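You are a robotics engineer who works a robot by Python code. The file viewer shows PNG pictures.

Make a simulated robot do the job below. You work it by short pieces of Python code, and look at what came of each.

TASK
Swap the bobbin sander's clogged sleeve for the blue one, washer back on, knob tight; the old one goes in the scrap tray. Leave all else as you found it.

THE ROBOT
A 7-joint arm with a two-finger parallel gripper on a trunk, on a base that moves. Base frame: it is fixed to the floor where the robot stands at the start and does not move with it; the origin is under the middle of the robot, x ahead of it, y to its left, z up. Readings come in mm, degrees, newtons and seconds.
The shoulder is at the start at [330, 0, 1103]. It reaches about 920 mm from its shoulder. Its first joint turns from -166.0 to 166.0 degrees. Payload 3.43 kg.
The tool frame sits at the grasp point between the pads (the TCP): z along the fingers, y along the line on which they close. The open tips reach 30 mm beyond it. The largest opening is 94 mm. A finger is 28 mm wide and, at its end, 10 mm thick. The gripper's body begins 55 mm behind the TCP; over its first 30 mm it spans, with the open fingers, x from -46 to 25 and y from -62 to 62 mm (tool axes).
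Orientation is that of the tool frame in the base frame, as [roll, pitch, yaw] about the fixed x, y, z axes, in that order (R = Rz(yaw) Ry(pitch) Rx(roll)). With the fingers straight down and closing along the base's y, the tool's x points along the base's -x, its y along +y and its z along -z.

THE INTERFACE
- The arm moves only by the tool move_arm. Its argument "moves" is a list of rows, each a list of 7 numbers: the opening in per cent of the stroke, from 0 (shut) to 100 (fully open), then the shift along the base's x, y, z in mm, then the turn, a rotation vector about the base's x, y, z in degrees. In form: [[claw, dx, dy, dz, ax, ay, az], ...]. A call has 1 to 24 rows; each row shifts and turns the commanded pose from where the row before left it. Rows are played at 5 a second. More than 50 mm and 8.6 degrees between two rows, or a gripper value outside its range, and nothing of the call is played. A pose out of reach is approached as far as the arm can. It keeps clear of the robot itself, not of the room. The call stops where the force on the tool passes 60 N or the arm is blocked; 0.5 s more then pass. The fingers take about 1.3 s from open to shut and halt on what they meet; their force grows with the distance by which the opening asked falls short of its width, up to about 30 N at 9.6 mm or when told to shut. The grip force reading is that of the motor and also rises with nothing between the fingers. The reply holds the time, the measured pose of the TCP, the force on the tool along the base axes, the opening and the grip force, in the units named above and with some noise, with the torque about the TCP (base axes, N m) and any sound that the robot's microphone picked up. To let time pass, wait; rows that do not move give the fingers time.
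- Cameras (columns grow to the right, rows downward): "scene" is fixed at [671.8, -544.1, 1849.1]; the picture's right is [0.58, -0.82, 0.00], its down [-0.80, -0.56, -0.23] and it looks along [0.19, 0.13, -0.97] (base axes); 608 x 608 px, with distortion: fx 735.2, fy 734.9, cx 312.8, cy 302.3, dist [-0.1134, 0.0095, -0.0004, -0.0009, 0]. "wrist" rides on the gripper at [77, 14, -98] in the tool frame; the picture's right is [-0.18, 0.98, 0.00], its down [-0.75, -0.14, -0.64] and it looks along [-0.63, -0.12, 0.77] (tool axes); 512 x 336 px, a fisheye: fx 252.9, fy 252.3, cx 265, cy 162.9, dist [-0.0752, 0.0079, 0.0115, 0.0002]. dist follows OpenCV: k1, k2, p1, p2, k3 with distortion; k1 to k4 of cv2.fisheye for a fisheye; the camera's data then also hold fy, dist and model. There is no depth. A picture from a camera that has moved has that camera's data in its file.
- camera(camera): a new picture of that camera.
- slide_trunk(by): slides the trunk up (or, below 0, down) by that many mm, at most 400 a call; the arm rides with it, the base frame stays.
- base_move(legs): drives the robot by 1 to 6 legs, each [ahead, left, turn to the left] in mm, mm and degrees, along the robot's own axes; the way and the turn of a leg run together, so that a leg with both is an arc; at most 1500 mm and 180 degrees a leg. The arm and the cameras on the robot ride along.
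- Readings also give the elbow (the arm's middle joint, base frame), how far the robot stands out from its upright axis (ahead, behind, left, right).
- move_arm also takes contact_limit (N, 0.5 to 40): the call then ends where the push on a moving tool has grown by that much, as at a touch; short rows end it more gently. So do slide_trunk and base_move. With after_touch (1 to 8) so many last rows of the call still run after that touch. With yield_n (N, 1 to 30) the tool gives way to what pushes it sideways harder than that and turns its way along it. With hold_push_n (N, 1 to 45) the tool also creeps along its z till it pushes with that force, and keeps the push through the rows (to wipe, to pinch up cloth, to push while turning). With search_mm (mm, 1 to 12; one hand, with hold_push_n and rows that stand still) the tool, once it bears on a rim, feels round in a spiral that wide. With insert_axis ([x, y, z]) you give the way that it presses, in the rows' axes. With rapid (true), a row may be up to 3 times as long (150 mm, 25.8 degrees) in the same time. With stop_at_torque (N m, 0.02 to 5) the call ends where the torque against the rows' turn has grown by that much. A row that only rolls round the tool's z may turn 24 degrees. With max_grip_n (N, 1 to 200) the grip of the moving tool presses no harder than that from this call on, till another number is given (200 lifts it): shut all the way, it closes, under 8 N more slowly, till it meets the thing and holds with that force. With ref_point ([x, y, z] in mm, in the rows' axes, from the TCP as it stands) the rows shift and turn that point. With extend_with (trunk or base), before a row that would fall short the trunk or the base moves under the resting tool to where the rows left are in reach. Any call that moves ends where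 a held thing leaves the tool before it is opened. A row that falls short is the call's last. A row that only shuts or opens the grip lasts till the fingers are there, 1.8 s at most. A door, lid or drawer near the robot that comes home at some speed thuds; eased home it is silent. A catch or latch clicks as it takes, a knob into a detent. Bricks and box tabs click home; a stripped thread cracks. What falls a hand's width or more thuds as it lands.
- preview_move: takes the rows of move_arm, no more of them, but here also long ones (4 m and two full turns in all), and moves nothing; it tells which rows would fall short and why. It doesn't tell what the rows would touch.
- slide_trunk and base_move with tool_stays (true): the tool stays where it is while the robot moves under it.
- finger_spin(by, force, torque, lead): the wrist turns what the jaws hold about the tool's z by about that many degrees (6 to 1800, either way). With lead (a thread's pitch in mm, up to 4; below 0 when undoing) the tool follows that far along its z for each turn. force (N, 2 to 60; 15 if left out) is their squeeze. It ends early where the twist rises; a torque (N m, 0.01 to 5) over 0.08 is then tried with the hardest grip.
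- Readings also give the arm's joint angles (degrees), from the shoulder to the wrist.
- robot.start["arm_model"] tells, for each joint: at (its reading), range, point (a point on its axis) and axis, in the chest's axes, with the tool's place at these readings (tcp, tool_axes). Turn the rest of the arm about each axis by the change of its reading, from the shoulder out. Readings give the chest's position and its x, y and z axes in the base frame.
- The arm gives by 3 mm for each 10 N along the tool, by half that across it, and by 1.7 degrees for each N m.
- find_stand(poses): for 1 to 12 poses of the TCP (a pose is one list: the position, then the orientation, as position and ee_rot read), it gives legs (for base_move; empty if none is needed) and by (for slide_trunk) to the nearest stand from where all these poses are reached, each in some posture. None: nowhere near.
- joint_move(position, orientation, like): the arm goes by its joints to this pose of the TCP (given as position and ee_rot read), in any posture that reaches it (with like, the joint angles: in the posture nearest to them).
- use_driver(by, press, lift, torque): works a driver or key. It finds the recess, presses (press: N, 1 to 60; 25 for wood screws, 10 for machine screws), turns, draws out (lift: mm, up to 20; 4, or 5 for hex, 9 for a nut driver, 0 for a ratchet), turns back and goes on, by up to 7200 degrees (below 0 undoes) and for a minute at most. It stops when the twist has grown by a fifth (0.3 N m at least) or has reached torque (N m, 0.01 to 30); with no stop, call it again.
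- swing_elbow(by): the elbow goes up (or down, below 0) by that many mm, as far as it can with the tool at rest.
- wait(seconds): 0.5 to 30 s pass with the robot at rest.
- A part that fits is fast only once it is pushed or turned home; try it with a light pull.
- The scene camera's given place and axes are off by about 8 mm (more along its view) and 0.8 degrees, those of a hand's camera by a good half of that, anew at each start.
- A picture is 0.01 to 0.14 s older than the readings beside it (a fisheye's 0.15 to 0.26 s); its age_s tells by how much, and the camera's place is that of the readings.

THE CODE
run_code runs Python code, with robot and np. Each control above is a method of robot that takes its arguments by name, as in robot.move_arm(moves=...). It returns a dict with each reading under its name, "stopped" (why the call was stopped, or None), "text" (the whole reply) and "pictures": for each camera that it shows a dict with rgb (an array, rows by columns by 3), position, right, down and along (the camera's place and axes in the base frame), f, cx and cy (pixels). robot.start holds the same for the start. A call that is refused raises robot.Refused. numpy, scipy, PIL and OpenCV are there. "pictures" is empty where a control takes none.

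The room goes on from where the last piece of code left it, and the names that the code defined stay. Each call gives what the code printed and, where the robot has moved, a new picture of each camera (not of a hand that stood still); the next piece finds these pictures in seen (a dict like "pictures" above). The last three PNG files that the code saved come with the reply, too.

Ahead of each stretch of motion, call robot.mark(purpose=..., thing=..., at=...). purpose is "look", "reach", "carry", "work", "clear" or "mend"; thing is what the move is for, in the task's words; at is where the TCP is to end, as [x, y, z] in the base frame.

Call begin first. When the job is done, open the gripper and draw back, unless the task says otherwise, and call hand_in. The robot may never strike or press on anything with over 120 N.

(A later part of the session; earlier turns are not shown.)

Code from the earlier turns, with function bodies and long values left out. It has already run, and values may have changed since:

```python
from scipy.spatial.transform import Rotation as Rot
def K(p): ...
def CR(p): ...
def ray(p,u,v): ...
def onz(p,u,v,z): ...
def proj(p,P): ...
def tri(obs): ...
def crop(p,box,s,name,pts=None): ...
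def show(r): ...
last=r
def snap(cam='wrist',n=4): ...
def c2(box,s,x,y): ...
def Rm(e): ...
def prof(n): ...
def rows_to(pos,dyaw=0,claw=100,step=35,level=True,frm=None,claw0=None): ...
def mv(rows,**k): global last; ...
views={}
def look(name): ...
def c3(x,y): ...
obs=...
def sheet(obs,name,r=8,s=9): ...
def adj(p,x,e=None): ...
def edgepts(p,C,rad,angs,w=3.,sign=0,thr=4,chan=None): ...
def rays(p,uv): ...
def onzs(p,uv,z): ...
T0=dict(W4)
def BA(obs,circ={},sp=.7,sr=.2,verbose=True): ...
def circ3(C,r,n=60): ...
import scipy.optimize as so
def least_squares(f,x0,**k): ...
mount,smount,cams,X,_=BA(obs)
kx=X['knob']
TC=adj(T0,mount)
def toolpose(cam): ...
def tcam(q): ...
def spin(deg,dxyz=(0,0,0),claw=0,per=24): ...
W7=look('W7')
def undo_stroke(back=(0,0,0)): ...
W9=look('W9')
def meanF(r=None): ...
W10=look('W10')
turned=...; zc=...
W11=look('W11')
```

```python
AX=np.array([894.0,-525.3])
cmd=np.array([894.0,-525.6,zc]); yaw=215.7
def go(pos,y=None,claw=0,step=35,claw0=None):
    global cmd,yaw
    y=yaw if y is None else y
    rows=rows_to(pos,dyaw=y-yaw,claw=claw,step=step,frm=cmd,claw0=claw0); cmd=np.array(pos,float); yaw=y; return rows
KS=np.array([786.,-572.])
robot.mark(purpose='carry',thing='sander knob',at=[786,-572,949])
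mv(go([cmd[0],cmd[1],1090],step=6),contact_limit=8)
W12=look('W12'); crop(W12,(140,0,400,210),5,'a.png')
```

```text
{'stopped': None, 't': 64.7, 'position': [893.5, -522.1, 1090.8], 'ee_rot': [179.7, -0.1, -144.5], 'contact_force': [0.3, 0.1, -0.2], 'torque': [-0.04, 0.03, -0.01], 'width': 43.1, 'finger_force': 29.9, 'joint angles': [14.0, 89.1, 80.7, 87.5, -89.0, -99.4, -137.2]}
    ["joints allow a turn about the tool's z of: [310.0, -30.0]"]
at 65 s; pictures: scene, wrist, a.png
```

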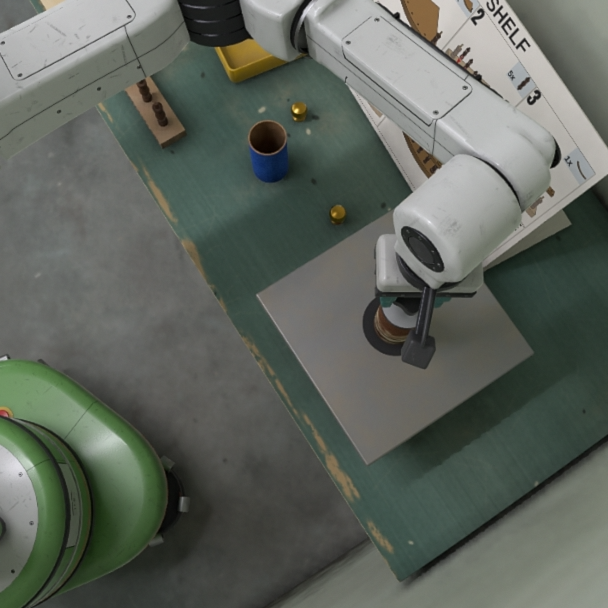

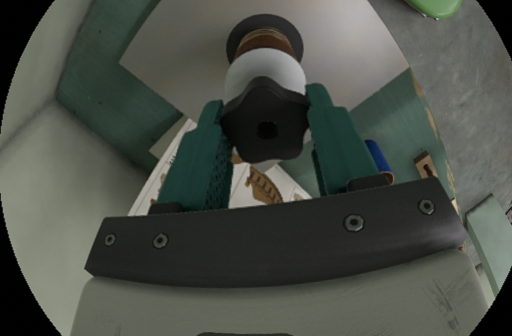

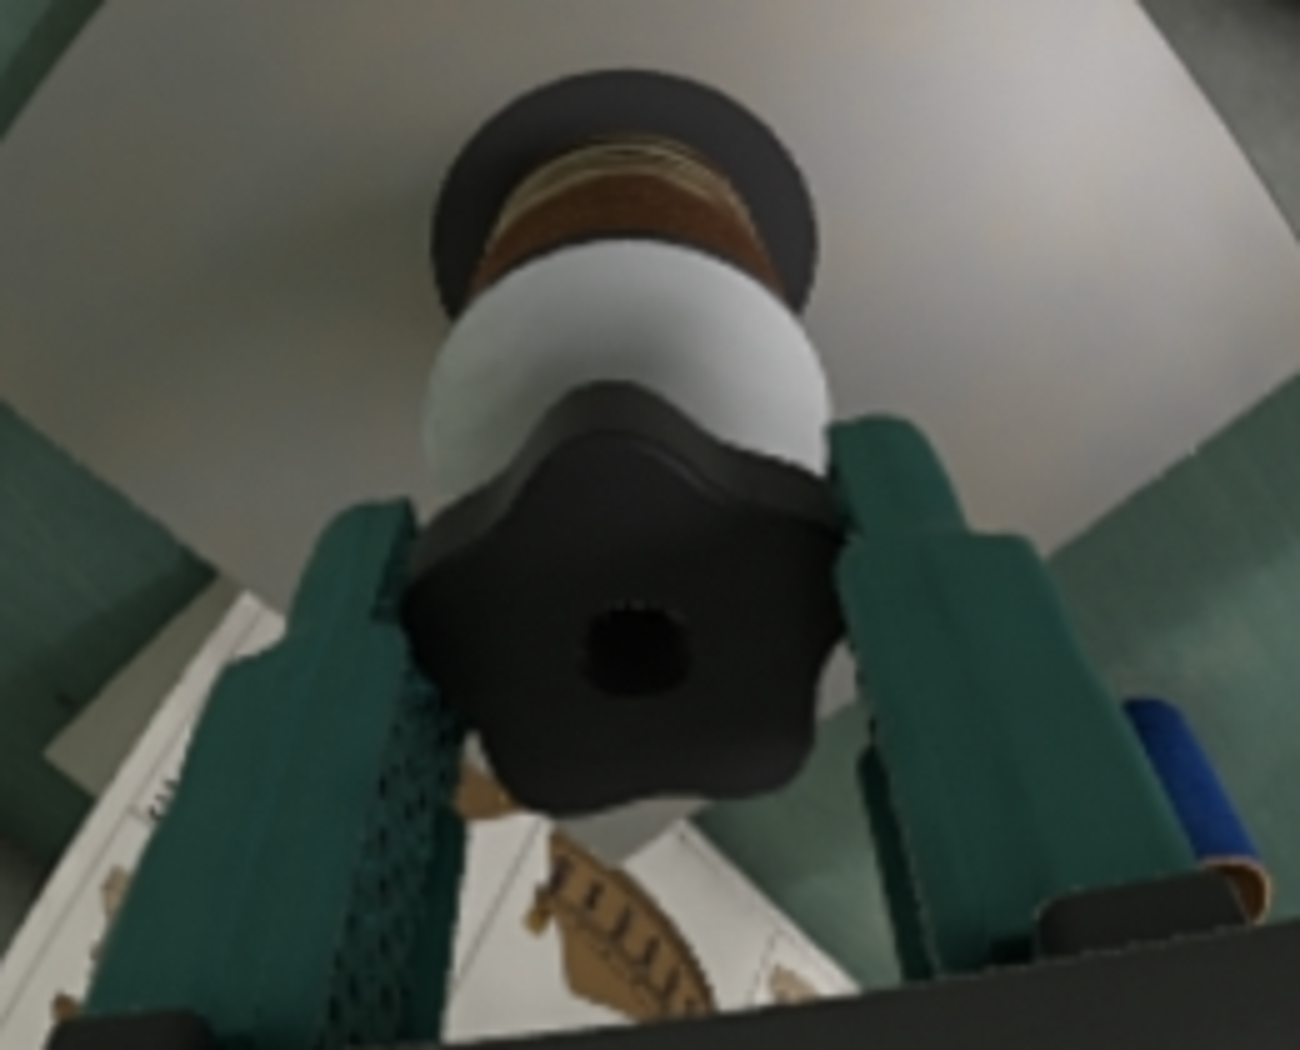

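```python
def path(pts,y=None,claw=0,step=30,rad=30,claw0=None,yr=(0,1),cr=(0,1)):
    """rows along a polyline with rounded corners; yaw and opening change over the given share of the way"""
    global cmd,yaw
    y=yaw if y is None else y
    P=[cmd]+[np.array(p,float) for p in pts]; Q=[P[0]]
    for i in range(1,len(P)-1):
        a,b=P[i-1]-P[i],P[i+1]-P[i]; la,lb=np.linalg.norm(a),np.linalg.norm(b)
        A=P[i]+a/la*min(rad,la/2);B=P[i]+b/lb*min(rad,lb/2)
        Q+=[(1-t)**2*A+2*t*(1-t)*P[i]+t*t*B for t in np.linspace(0,1,9)]
    Q=np.array(Q+[P[-1]]); s=np.r_[0,np.cumsum(np.linalg.norm(np.diff(Q,axis=0),axis=1))]; L=s[-1]
    n=1
    while True:
        u=np.r_[0,np.cumsum(prof(n))]
        ys=yaw+(y-yaw)*np.clip((u-yr[0])/(yr[1]-yr[0]),0,1)
        if np.diff(u).max()*L<=step and np.abs(np.diff(ys)).max()<=8.4: break
        n+=1
    xs=np.array([np.interp(u*L,s,Q[:,k]) for k in range(3)]).T
    cs=np.full(n+1,float(claw)) if claw0 is None else claw0+(claw-claw0)*np.clip((u-cr[0])/(cr[1]-cr[0]),0,1)
    rows=[[float(cs[i+1]),*map(float,xs[i+1]-xs[i]),0,0,float(ys[i+1]-ys[i])] for i in range(n)]
    cmd=P[-1];yaw=y;return rows
mv(path([[*KS,1092],[*KS,957]],y=204,rad=35))
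W13=look('W13')
mv(go([*KS,944],step=1.5),contact_limit=2.5)
W14=look('W14'); crop(W14,(0,0,512,336),3,'a.png')
```

```text
{'stopped': None, 't': 67.1, 'position': [785.5, -568.5, 957.4], 'ee_rot': [179.7, 0.0, -156.0], 'contact_force': [-0.7, -0.2, -1.0], 'torque': [-0.01, 0.01, -0.02], 'width': 43.1, 'finger_force': 30.2, 'joint angles': [26.4, 79.9, 90.8, 87.4, -80.1, -89.0, -138.3]}
    ["joints allow a turn about the tool's z of: [310.0, -30.0]"]
{'stopped': "stopped in row 8: the force on the tool changed by as much as was asked; the commanded pose now lies on the row's line, as far along as the tool got", 't': 69.3, 'position': [785.3, -568.3, 951.8], 'ee_rot': [179.6, 0.1, -156.0], 'contact_force': [1.0, 0.0, 1.1], 'torque': [0.0, 0.02, -0.01], 'width': 43.1, 'finger_force': 30.0, 'joint angles': [26.6, 79.3, 91.1, 86.7, -79.6, -88.7, -138.0]}
    ["joints allow a turn about the tool's z of: [310.0, -30.0]", "stopped in row 8: the force on the tool changed by as much as was asked; the commanded pose now lies on the row's line, as far along as the tool got"]
at 69 s; pictures: scene, wrist, a.png
```

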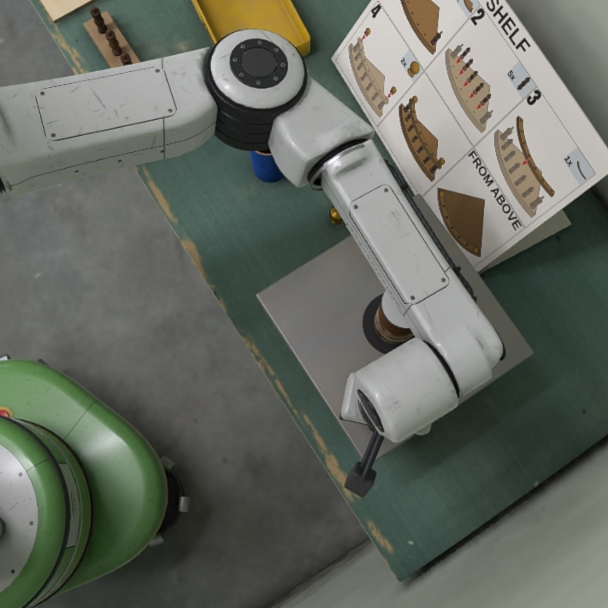

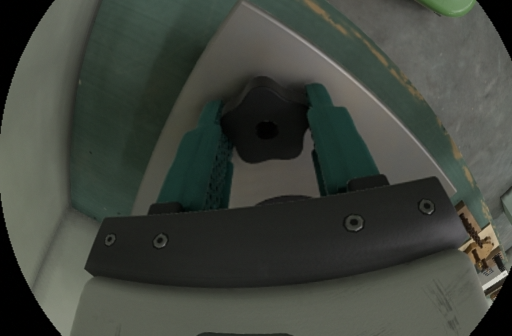

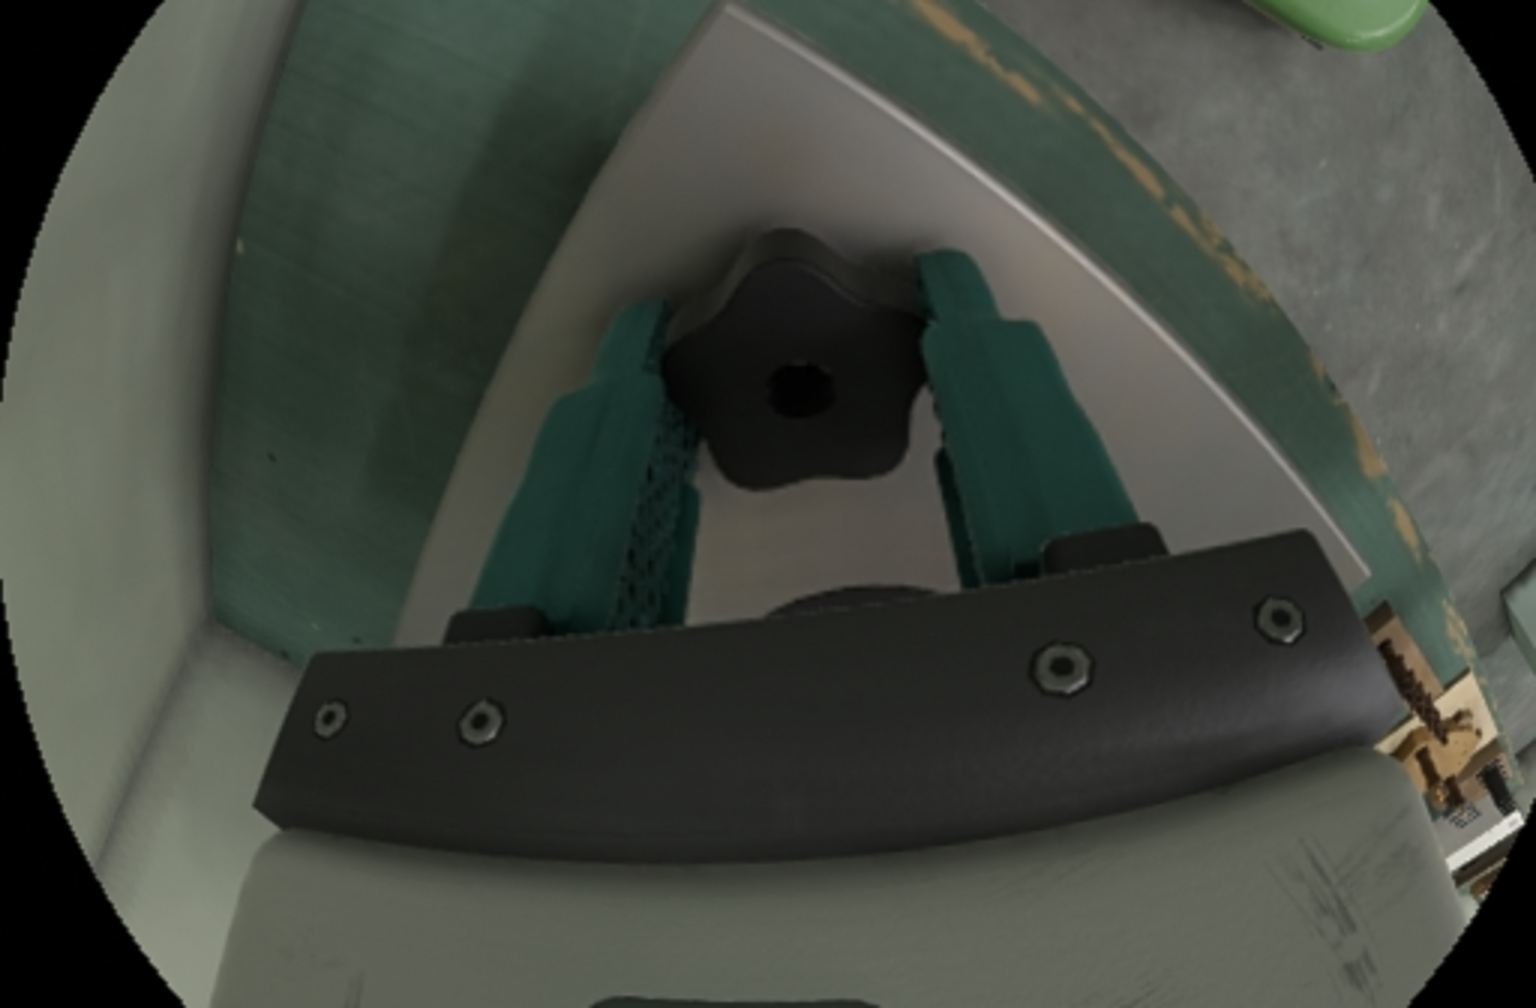

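```python
def pnp(q,pts,sp=3.,sr=.3):
    def f(e):
        c=adj(q,mount,e); return np.r_[e[:3]/sp,e[3:]/[sr,sr,3*sr],np.concatenate([(proj(c,X[k])[0]-uv)/.6 for k,uv in pts.items()])]
    s=so.least_squares(f,np.zeros(6),method='lm'); c=adj(q,mount,s.x); p,R=toolpose(c)
    print('pnp',p,Rot.from_matrix(R).as_euler('xyz',degrees=True),'res',s.fun[6:]*.6); return c
print(toolpose(adj(W13,mount))[0],toolpose(adj(W14,mount))[0])
c=pnp(W14,{'cFR':c3(724,2),'cFL':c3(1371,574),'d1':c3(271,457),'wspot2':c3(240,246)})
AM=robot.start['arm_model']
def fk(r):
    q=np.array(r['joint angles'])-AM['at']; p=np.array(AM['tcp'],float); R=np.array(AM['tool_axes'],float).T
    for i in range(6,-1,-1):
        a=np.array(AM['axis'][i]);a=a/np.linalg.norm(a); M=Rot.from_rotvec(np.radians(q[i])*a).as_matrix(); o=np.array(AM['point'][i]); p=o+M@(p-o); R=M@R
    C=np.array(r['chest axes']).T; return np.array(r['chest position'])+C@p,Rot.from_matrix(C@R).as_euler('xyz',degrees=True)
print(fk(last))
```

```text
[ 786.06 -567.61  956.29] [ 786.61 -569.97  949.85]
pnp [ 785.19 -570.65  950.23] [ 179.83    0.11 -156.33] res [ 0.06 -0.25 -0.32  0.15  0.44  0.26 -0.25 -0.04]
(array([ 784.88, -569.43,  950.86]), array([ 179.57,    0.15, -155.91]))
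at 69 s; pictures: none, as the robot has not moved
```

```python
cmd=np.array([785.5,-571.2,950.0]); KSET=cmd.copy()
robot.mark(purpose='clear',thing='sander knob',at=[786,-571,1000])
mv([[66,0,0,0,0,0,0]])
W15=look('W15'); crop(W15,(140,20,400,230),5,'a.png',proj(TC,np.r_[circ3([0,0,12.5],23.5),circ3([0,0,12.5],6)]))
robot.mark(purpose='reach',thing='washer',at=[894,-525,1048])
mv(path([[cmd[0],cmd[1],1090],[*AX,1082]],y=114,claw=76,claw0=66,rad=35,yr=(.25,1)))
W16=look('W16'); crop(W16,(190,0,340,150),8,'b.png')
```

```text
{'stopped': None, 't': 70.0, 'position': [785.6, -568.4, 951.3], 'ee_rot': [179.6, 0.1, -156.0], 'contact_force': [-0.1, -0.2, 0.5], 'torque': [0.03, 0.01, -0.01], 'width': 62.2, 'finger_force': 0.1, 'joint angles': [26.6, 79.3, 91.1, 86.6, -79.5, -88.6, -137.9]}
    ['mean force: [-0.36, 0.35, 0.75]', "joints allow a turn about the tool's z of: [310.0, -30.0]"]
{'stopped': None, 't': 74.5, 'position': [893.2, -522.0, 1082.2], 'ee_rot': [179.7, 0.0, 114.2], 'contact_force': [-0.1, 0.0, -0.1], 'torque': [0.04, -0.02, 0.03], 'width': 71.3, 'finger_force': 0.1, 'joint angles': [13.9, 89.4, 82.3, 87.9, -88.9, -97.8, -36.0]}
    ["joints allow a turn about the tool's z of: [200.0, -130.0]"]
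at 75 s; pictures: scene, wrist, a.png, b.png
```

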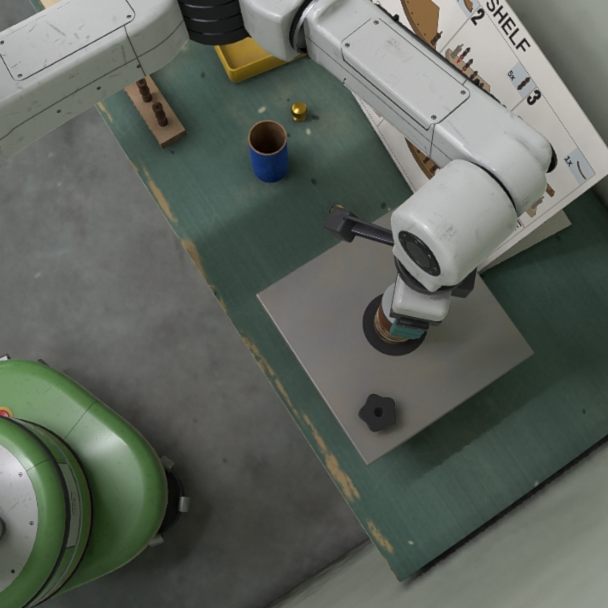

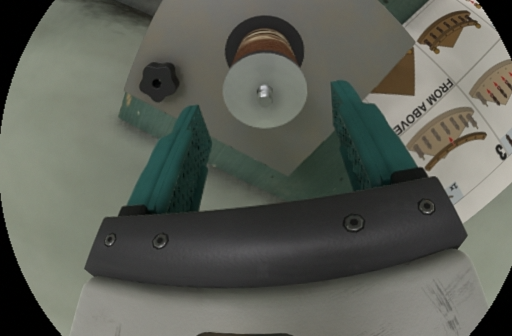

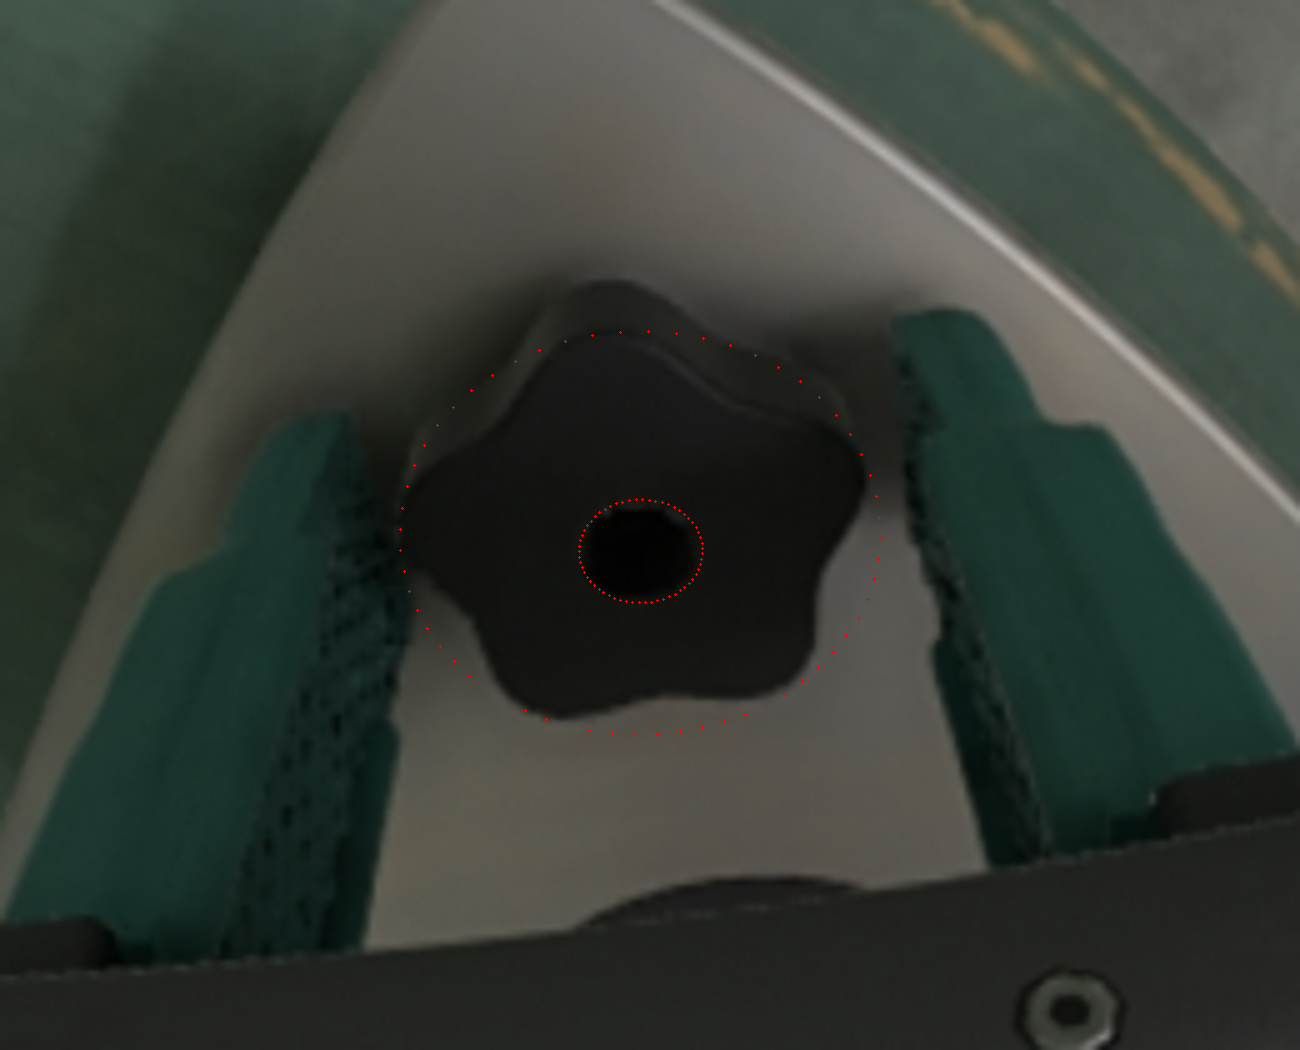

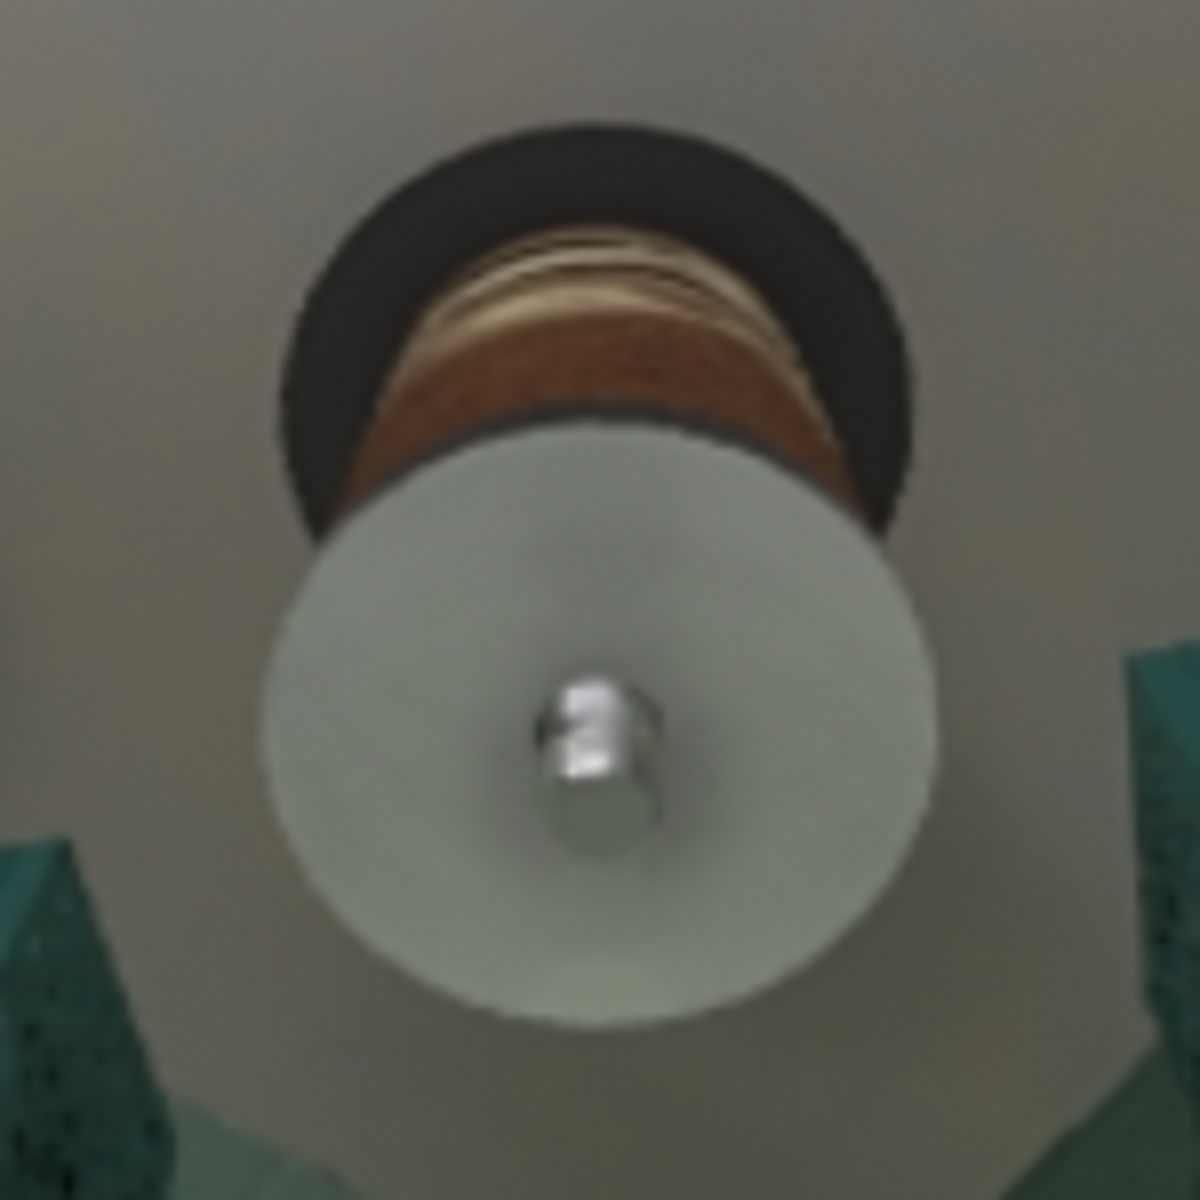

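```python
obs['cFR']['W14']=c3(724,2);obs['cFL']['W14']=c3(1371,574);obs['d1']['W14']=c3(271,457);obs['wspot2']['W14']=c3(240,246)
new={}
for v in ('W16','W5','W12','W7'):
    c=adj(views[v],mount)
    for k,P in X.items():
        if k=='knob': continue
        uv=proj(c,P)[0]
        if 8<uv[0]<500 and 4<uv[1]<200: new.setdefault(k,{})[v]=tuple(uv)
sheet(new,'a.png')
```

```text
at 75 s; pictures: a.png
```

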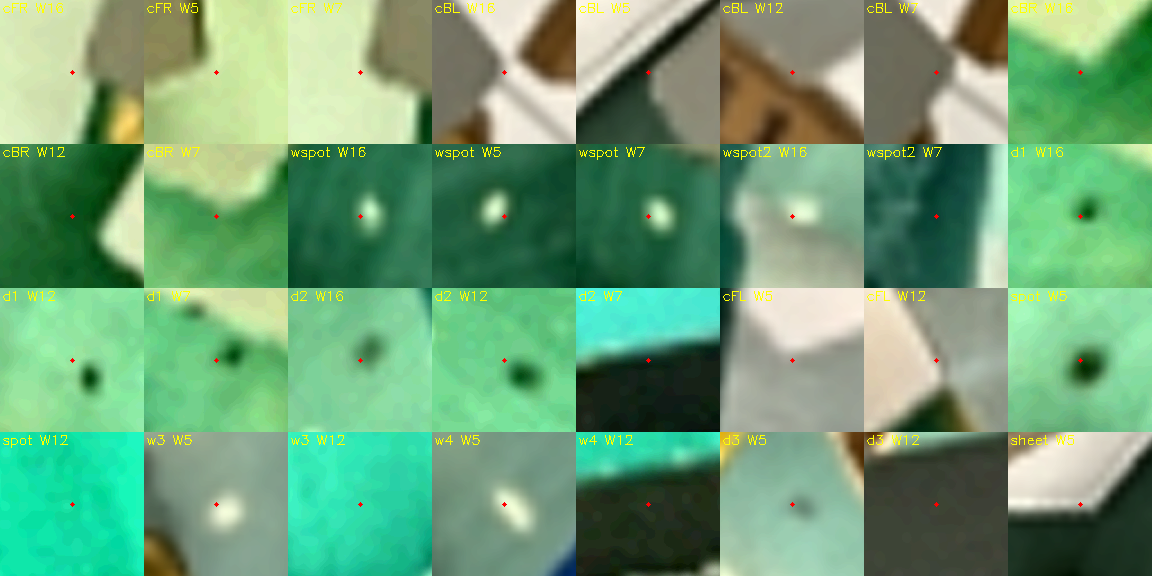

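```python
corr={('cFR','W16'):(86,74),('cFR','W5'):(208,62),('cFR','W7'):(367,78),('cBL','W16'):(506,68),('cBL','W5'):(647,82),('cBL','W12'):(808,92),('cBL','W7'):(958,66),('cBR','W16'):(1087,65),
('cBR','W12'):(96,246),('cBR','W7'):(236,210),('wspot','W16'):(370,214),('wspot','W5'):(495,208),('wspot','W7'):(659,215),('wspot2','W16'):(802,211),('d1','W16'):(1087,210),
('d1','W12'):(90,378),('d1','W7'):(233,354),('d2','W16'):(369,351),('d2','W12'):(523,376),('cFL','W5'):(783,352),('cFL','W12'):(946,382),('spot','W5'):(1087,367),
('w3','W5'):(226,512),('w4','W5'):(513,510),('d3','W5'):(801,507),('sheet','W5'):(1092,514)}
del corr[('cBL','W12')],corr[('cBR','W7')]
for (k,v),(x,y) in corr.items(): obs[k][v]=(new[k][v][0]+(x%144-72)/9,new[k][v][1]+(y%144-72)/9)
obs['knob']['W5']=c2((140,20),5,639,546)
mount,smount,cams,X,_=BA(obs,verbose=False)
circ={'plate':([894,-525,912,41.6],{}),'washer':([894,-525,1022,28.2],{})}
for v in ('S','W1','W2','W3','W4','W5','W7','W12','W16'):
    d=cams[v]['position'][:2]-AX; a0=np.degrees(np.arctan2(d[1],d[0])); kx=X['knob']
    circ['plate'][1][v]=edgepts(cams[v],[kx[0],kx[1],X['cFR'][2]],41.6,a0+np.arange(-95,96,12),w=2.5,sign=1)
    if v=='W16': circ['washer'][1][v]=edgepts(cams[v],[kx[0],kx[1],1022],28.2,a0+np.arange(0,360,12),w=2.5,sign=-1,thr=3)
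    elif v in('S','W2','W3','W7','W12'): circ['washer'][1][v]=edgepts(cams[v],[kx[0],kx[1],1022],28.2,a0+np.arange(-56,57,8),w=2.,sign=-1,thr=3)
mount,smount,cams,X,Cs=BA(obs,circ,verbose=False)
TC=adj(T0,mount)
for v in cams:
    if v!='S': p,R=toolpose(cams[v]); print(v,p,views[v]['tcp'],Rot.from_matrix(R).as_euler('xyz',degrees=True))
w=Cs['washer']
crop(W16,(190,0,340,150),8,'b.png',proj(cams['W16'],np.r_[circ3(w,w[3]),circ3([*w[:2],w[2]-4],w[3]),circ3([*w[:2],1034],5,20),circ3([*w[:2],Cs['plate'][2]],27)]))
crop(W7,(200,20,330,120),9,'a.png',proj(cams['W7'],np.r_[circ3(w,w[3]),circ3([*w[:2],w[2]-4],w[3])]))
```

```text
rms 0.639985320496005 mount [-1.11  4.37 12.19 -0.43 -0.14  0.15] [0.44 0.41 0.7  0.1  0.16 0.18] scene [ 2.68  4.65 21.45  0.11  0.27 -0.55] planes [912.03 777.49] [0.99 1.65] tips [ 0.6  -0.66  1.03  0.74 -0.11 -0.26 -0.94  1.27]
W1 [ 0.18  0.19  0.02  0.12 -0.08 -0.03]
W12 [-0.68 -0.65  0.11 -0.24  0.14 -0.17]
W14 [-0.01 -0.01 -0.13  0.1   0.01 -0.18]
W16 [ 0.09  0.44  0.65 -0.02 -0.04 -0.05]
W2 [ 0.27 -0.42 -0.03  0.05 -0.01 -0.3 ]
W3 [ 0.14  0.32 -0.44  0.02 -0.14 -0.11]
W4 [ 1.04  0.89 -0.1   0.18 -0.02  1.01]
W5 [-0.8  -0.62  1.32  0.07 -0.06 -0.17]
W7 [-0.21 -0.1  -1.34 -0.06  0.05 -0.16]
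knob [ 894.68 -524.31 1046.07] [0.37 0.37 0.81] [0.5, 0.3, 0.4, 0.1, 0.2, 0.1]
rms 0.5222725951373708 mount [-1.34  4.41 12.27 -0.42 -0.06  0.1 ] [0.38 0.41 0.69 0.1  0.15 0.17] scene [ 1.69  5.06 22.    0.13  0.32 -0.65] planes [912.07 777.59] [0.98 1.62] tips [ 0.64 -0.81  1.01  0.64  0.07 -0.21 -0.84  1.33]
W1 [ 0.1   0.3  -0.01  0.13 -0.07 -0.02]
W12 [-0.79 -1.15  0.09 -0.19  0.11 -0.15]
W14 [ 0.    0.03 -0.09  0.08 -0.01 -0.17]
W16 [ 0.74  0.58  0.76 -0.02  0.02 -0.08]
W2 [ 0.26 -0.31 -0.05  0.05  0.02 -0.28]
W3 [ 0.14  0.78 -0.45  0.   -0.14 -0.09]
W4 [ 0.9   1.05 -0.2   0.2  -0.03  0.99]
W5 [-0.88 -0.6   1.42  0.08 -0.07 -0.18]
W7 [-0.45 -0.65 -1.41 -0.04  0.02 -0.16]
knob [ 894.56 -524.03 1045.9 ] [0.34 0.34 0.79] [0.4, 0.2, 0.2, 0.1, 0.2, 0.1]
plate [ 894.52 -523.68  913.41   41.62]
washer [ 894.49 -523.63 1021.54   27.88]
W1 [ 687.   -473.91 1253.  ] [ 686.6 -473.7 1253.8] [179.99   0.02 179.54]
W12 [ 894.51 -522.19 1089.58] [ 893.5 -522.1 1090.8] [ 179.81   -0.3  -144.69]
W14 [ 786.68 -570.    949.8 ] [ 785.3 -568.3  951.8] [ 179.69    0.12 -156.13]
W16 [ 895.51 -522.12 1082.47] [ 893.2 -522.  1082.2] [179.79  -0.02 113.92]
W2 [ 871.35 -513.41 1168.89] [ 870.4 -513.5 1169.6] [-179.79   -0.02  107.62]
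W3 [ 894.47 -522.07 1119.54] [ 894.7 -523.1 1120.4] [179.59  -0.18  35.47]
W4 [ 895.66 -522.83 1091.45] [ 894.9 -521.8 1091.4] [-179.85    0.18  -35.39]
W5 [ 894.01 -523.77 1058.71] [ 892.8 -522.9 1058.8] [179.98  -0.14 -36.43]
W7 [ 895.49 -524.32 1057.56] [ 894.2 -525.9 1058.5] [179.86   0.16 107.19]
at 75 s; pictures: b.png, a.png
```

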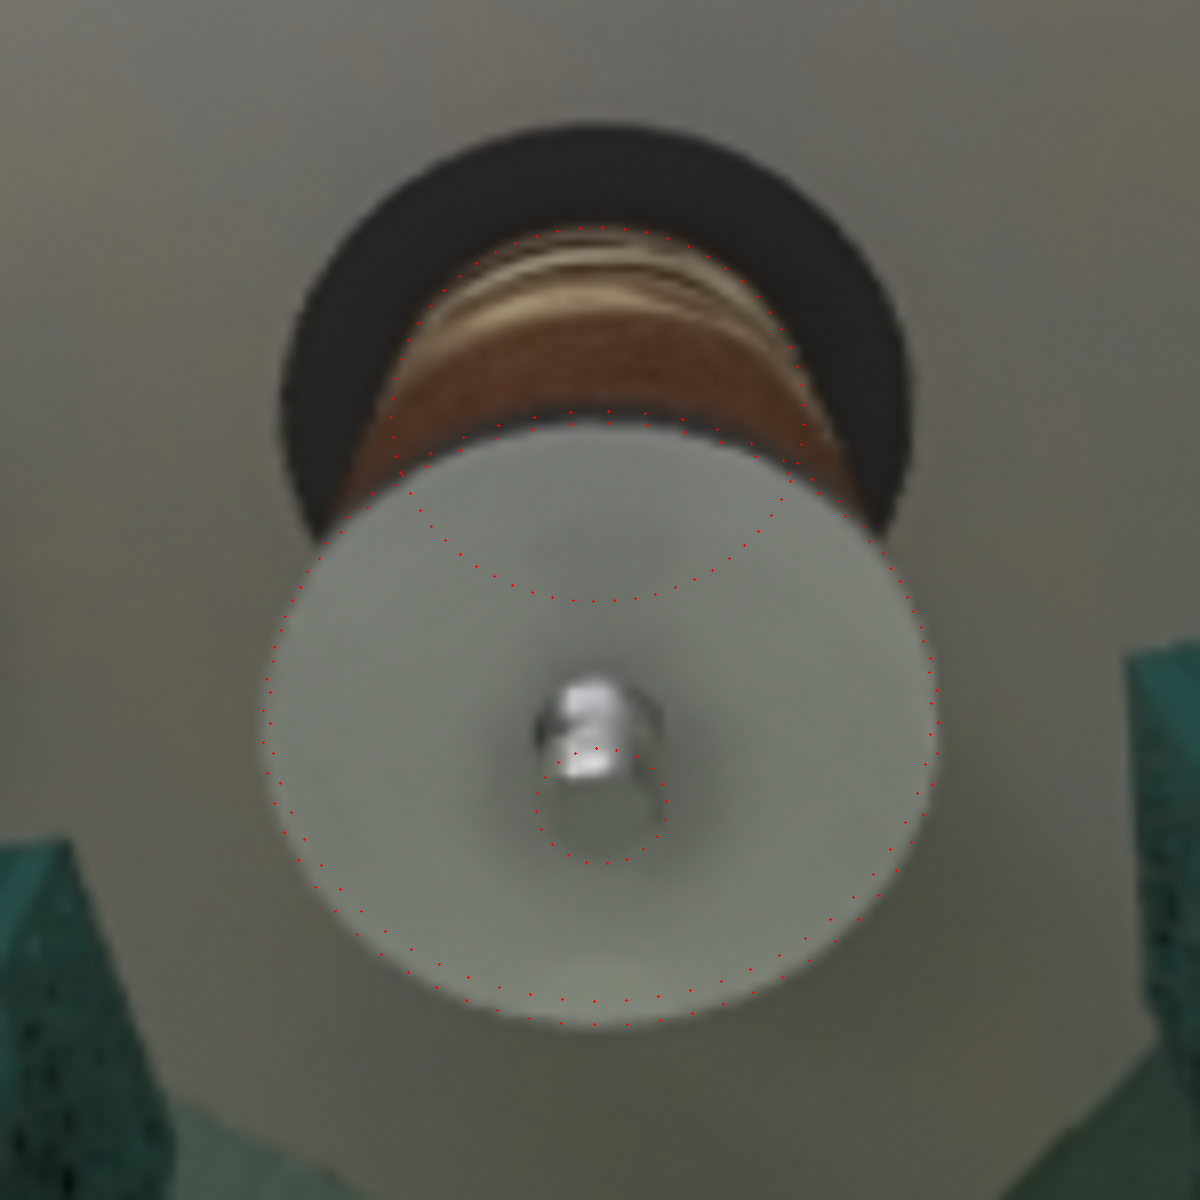

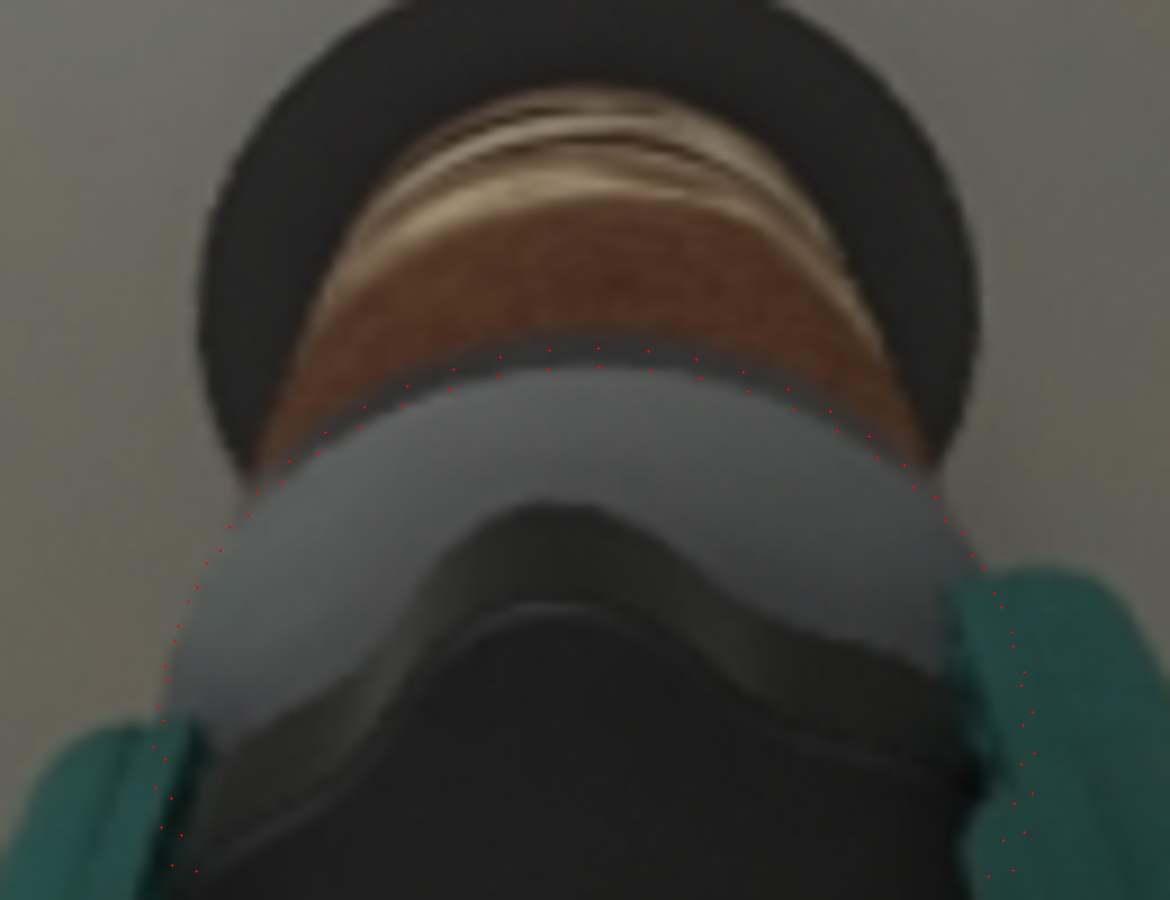

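```python
AX=np.array([894.5,-523.7]); cmd=toolpose(cams['W16'])[0]
mv(go([*AX,1045.5],claw=72,claw0=76,step=12)+[[0]*7],max_grip_n=20)
W17=look('W17'); crop(W17,(170,20,370,200),6,'a.png',proj(TC,np.r_[circ3([0,0,24],27.9),circ3([0,0,24],5.5,20)]))
```

```text
{'stopped': None, 't': 77.0, 'position': [893.4, -524.7, 1045.5], 'ee_rot': [179.6, -0.1, 114.1], 'contact_force': [1.8, 3.0, 1.0], 'torque': [0.01, -0.01, -0.02], 'width': 54.7, 'finger_force': 18.1, 'joint angles': [14.0, 86.1, 84.3, 88.0, -85.7, -95.8, -36.0]}
    ["joints allow a turn about the tool's z of: [200.0, -140.0]"]
at 77 s; pictures: scene, wrist, a.png
```

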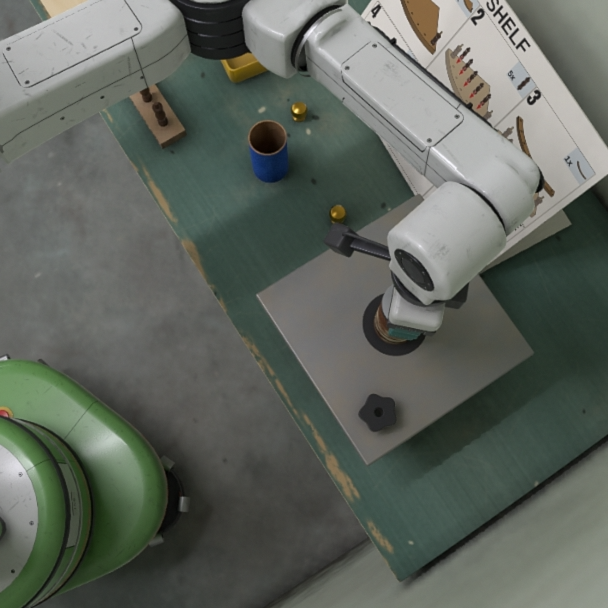

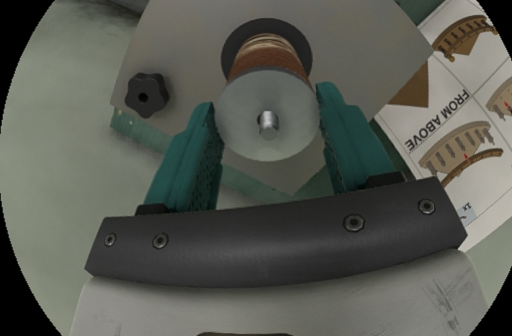

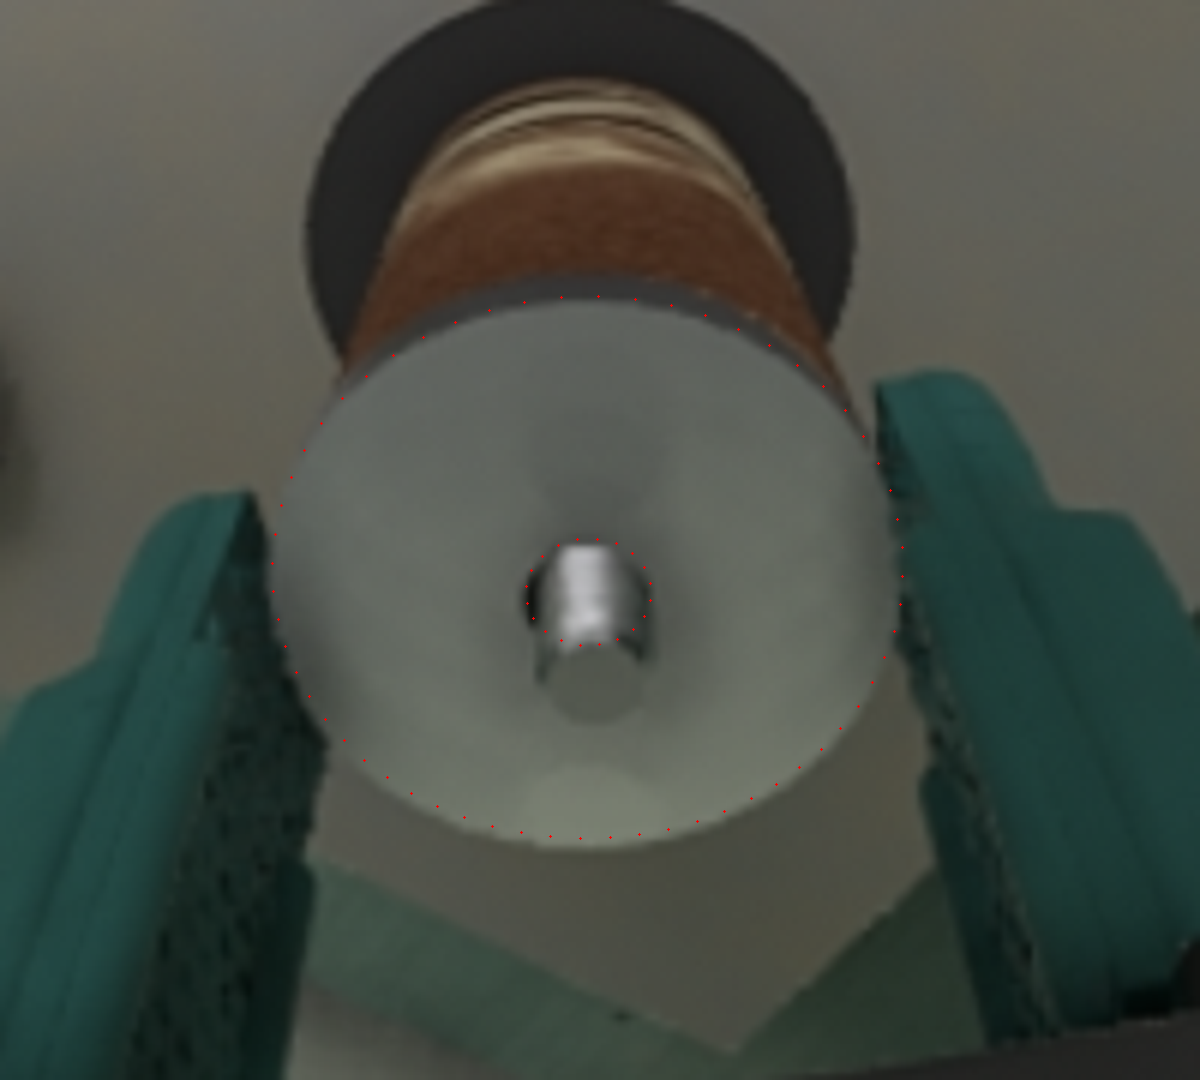

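```python
WS=np.array([847.,-417.])
robot.mark(purpose='carry',thing='washer',at=[847,-417,945])
mv([[0,.3,.6,1.5,0,0,0]]+go([*AX,1077],step=6),contact_limit=8); cmd=cmd+[0,0,1.5]
W18=look('W18'); crop(W18,(170,0,370,180),6,'a.png',proj(TC,np.r_[circ3([0,0,24],27.9),circ3([0,0,24],5.5,20)]))
```

```text
{'stopped': None, 't': 79.0, 'position': [893.5, -524.3, 1078.2], 'ee_rot': [179.6, -0.1, 114.1], 'contact_force': [-0.4, -0.1, 0.0], 'torque': [-0.04, -0.01, 0.01], 'width': 54.8, 'finger_force': 17.2, 'joint angles': [14.1, 89.0, 82.6, 87.7, -88.5, -97.7, -36.1]}
    ["joints allow a turn about the tool's z of: [200.0, -140.0]"]
at 79 s; pictures: scene, wrist, a.png
```

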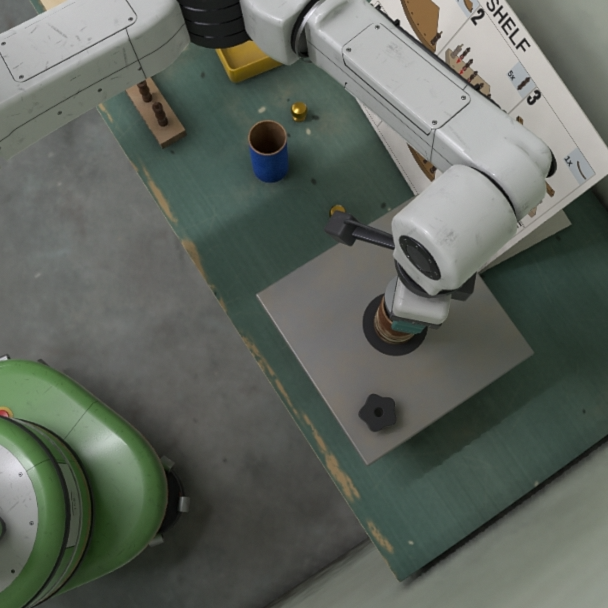

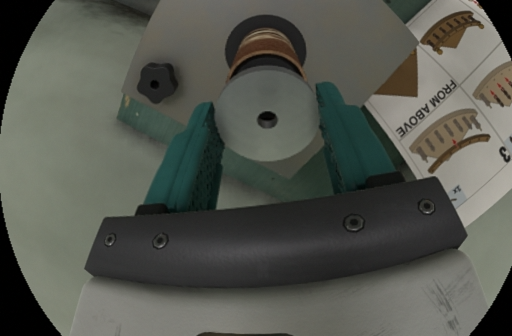

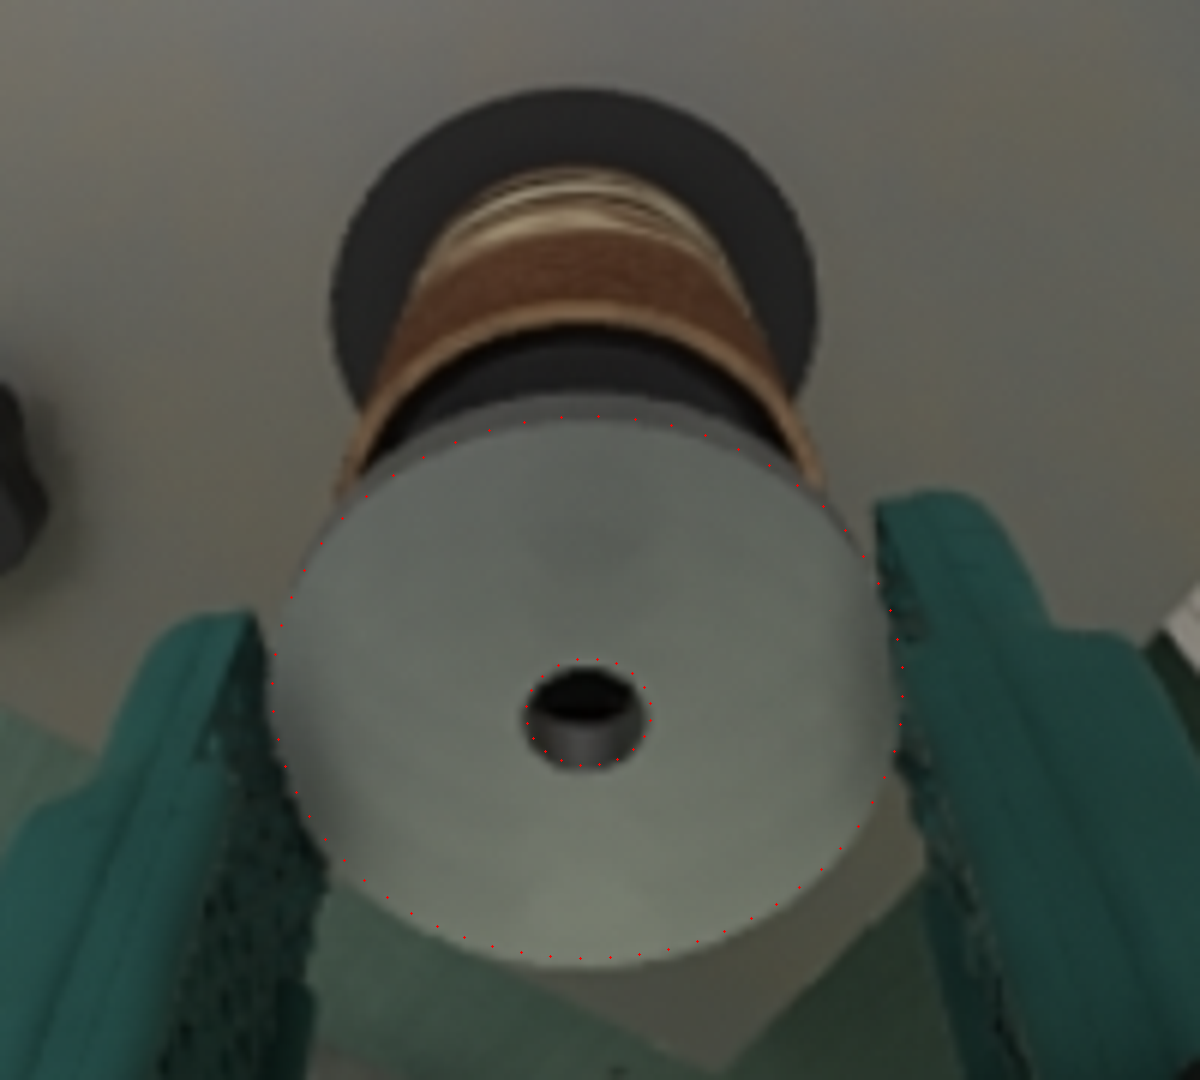

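```python
mv(path([[*WS,1082],[*WS,951]],rad=35))
mv(go([*WS,939],step=1.5),contact_limit=2.5)
W19=look('W19'); crop(W19,(0,0,512,336),3,'a.png'); print(toolpose(adj(W19,mount))[0],fk(last))
```

```text
{'stopped': None, 't': 81.4, 'position': [846.5, -418.2, 951.6], 'ee_rot': [179.8, 0.0, 114.1], 'contact_force': [0.1, 0.3, -0.3], 'torque': [0.01, -0.02, -0.06], 'width': 54.8, 'finger_force': 17.8, 'joint angles': [0.5, 77.7, 93.9, 111.5, -76.9, -91.3, -46.7]}
    ["joints allow a turn about the tool's z of: [220.0, -130.0]"]
{'stopped': "stopped in row 7: the force on the tool changed by as much as was asked; the commanded pose now lies on the row's line, as far along as the tool got", 't': 83.4, 'position': [846.3, -417.4, 945.3], 'ee_rot': [179.9, 0.0, 114.0], 'contact_force': [0.5, 0.2, 1.3], 'torque': [-0.02, 0.04, 0.01], 'width': 54.8, 'finger_force': 17.5, 'joint angles': [0.4, 77.0, 94.4, 111.2, -76.2, -90.9, -46.5]}
    ["joints allow a turn about the tool's z of: [220.0, -130.0]", "stopped in row 7: the force on the tool changed by as much as was asked; the commanded pose now lies on the row's line, as far along as the tool got"]
[ 846.21 -417.7   944.37] (array([ 846.84, -416.73,  945.31]), array([179.76,  -0.08, 114.13]))
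at 83 s; pictures: scene, wrist, a.png
```

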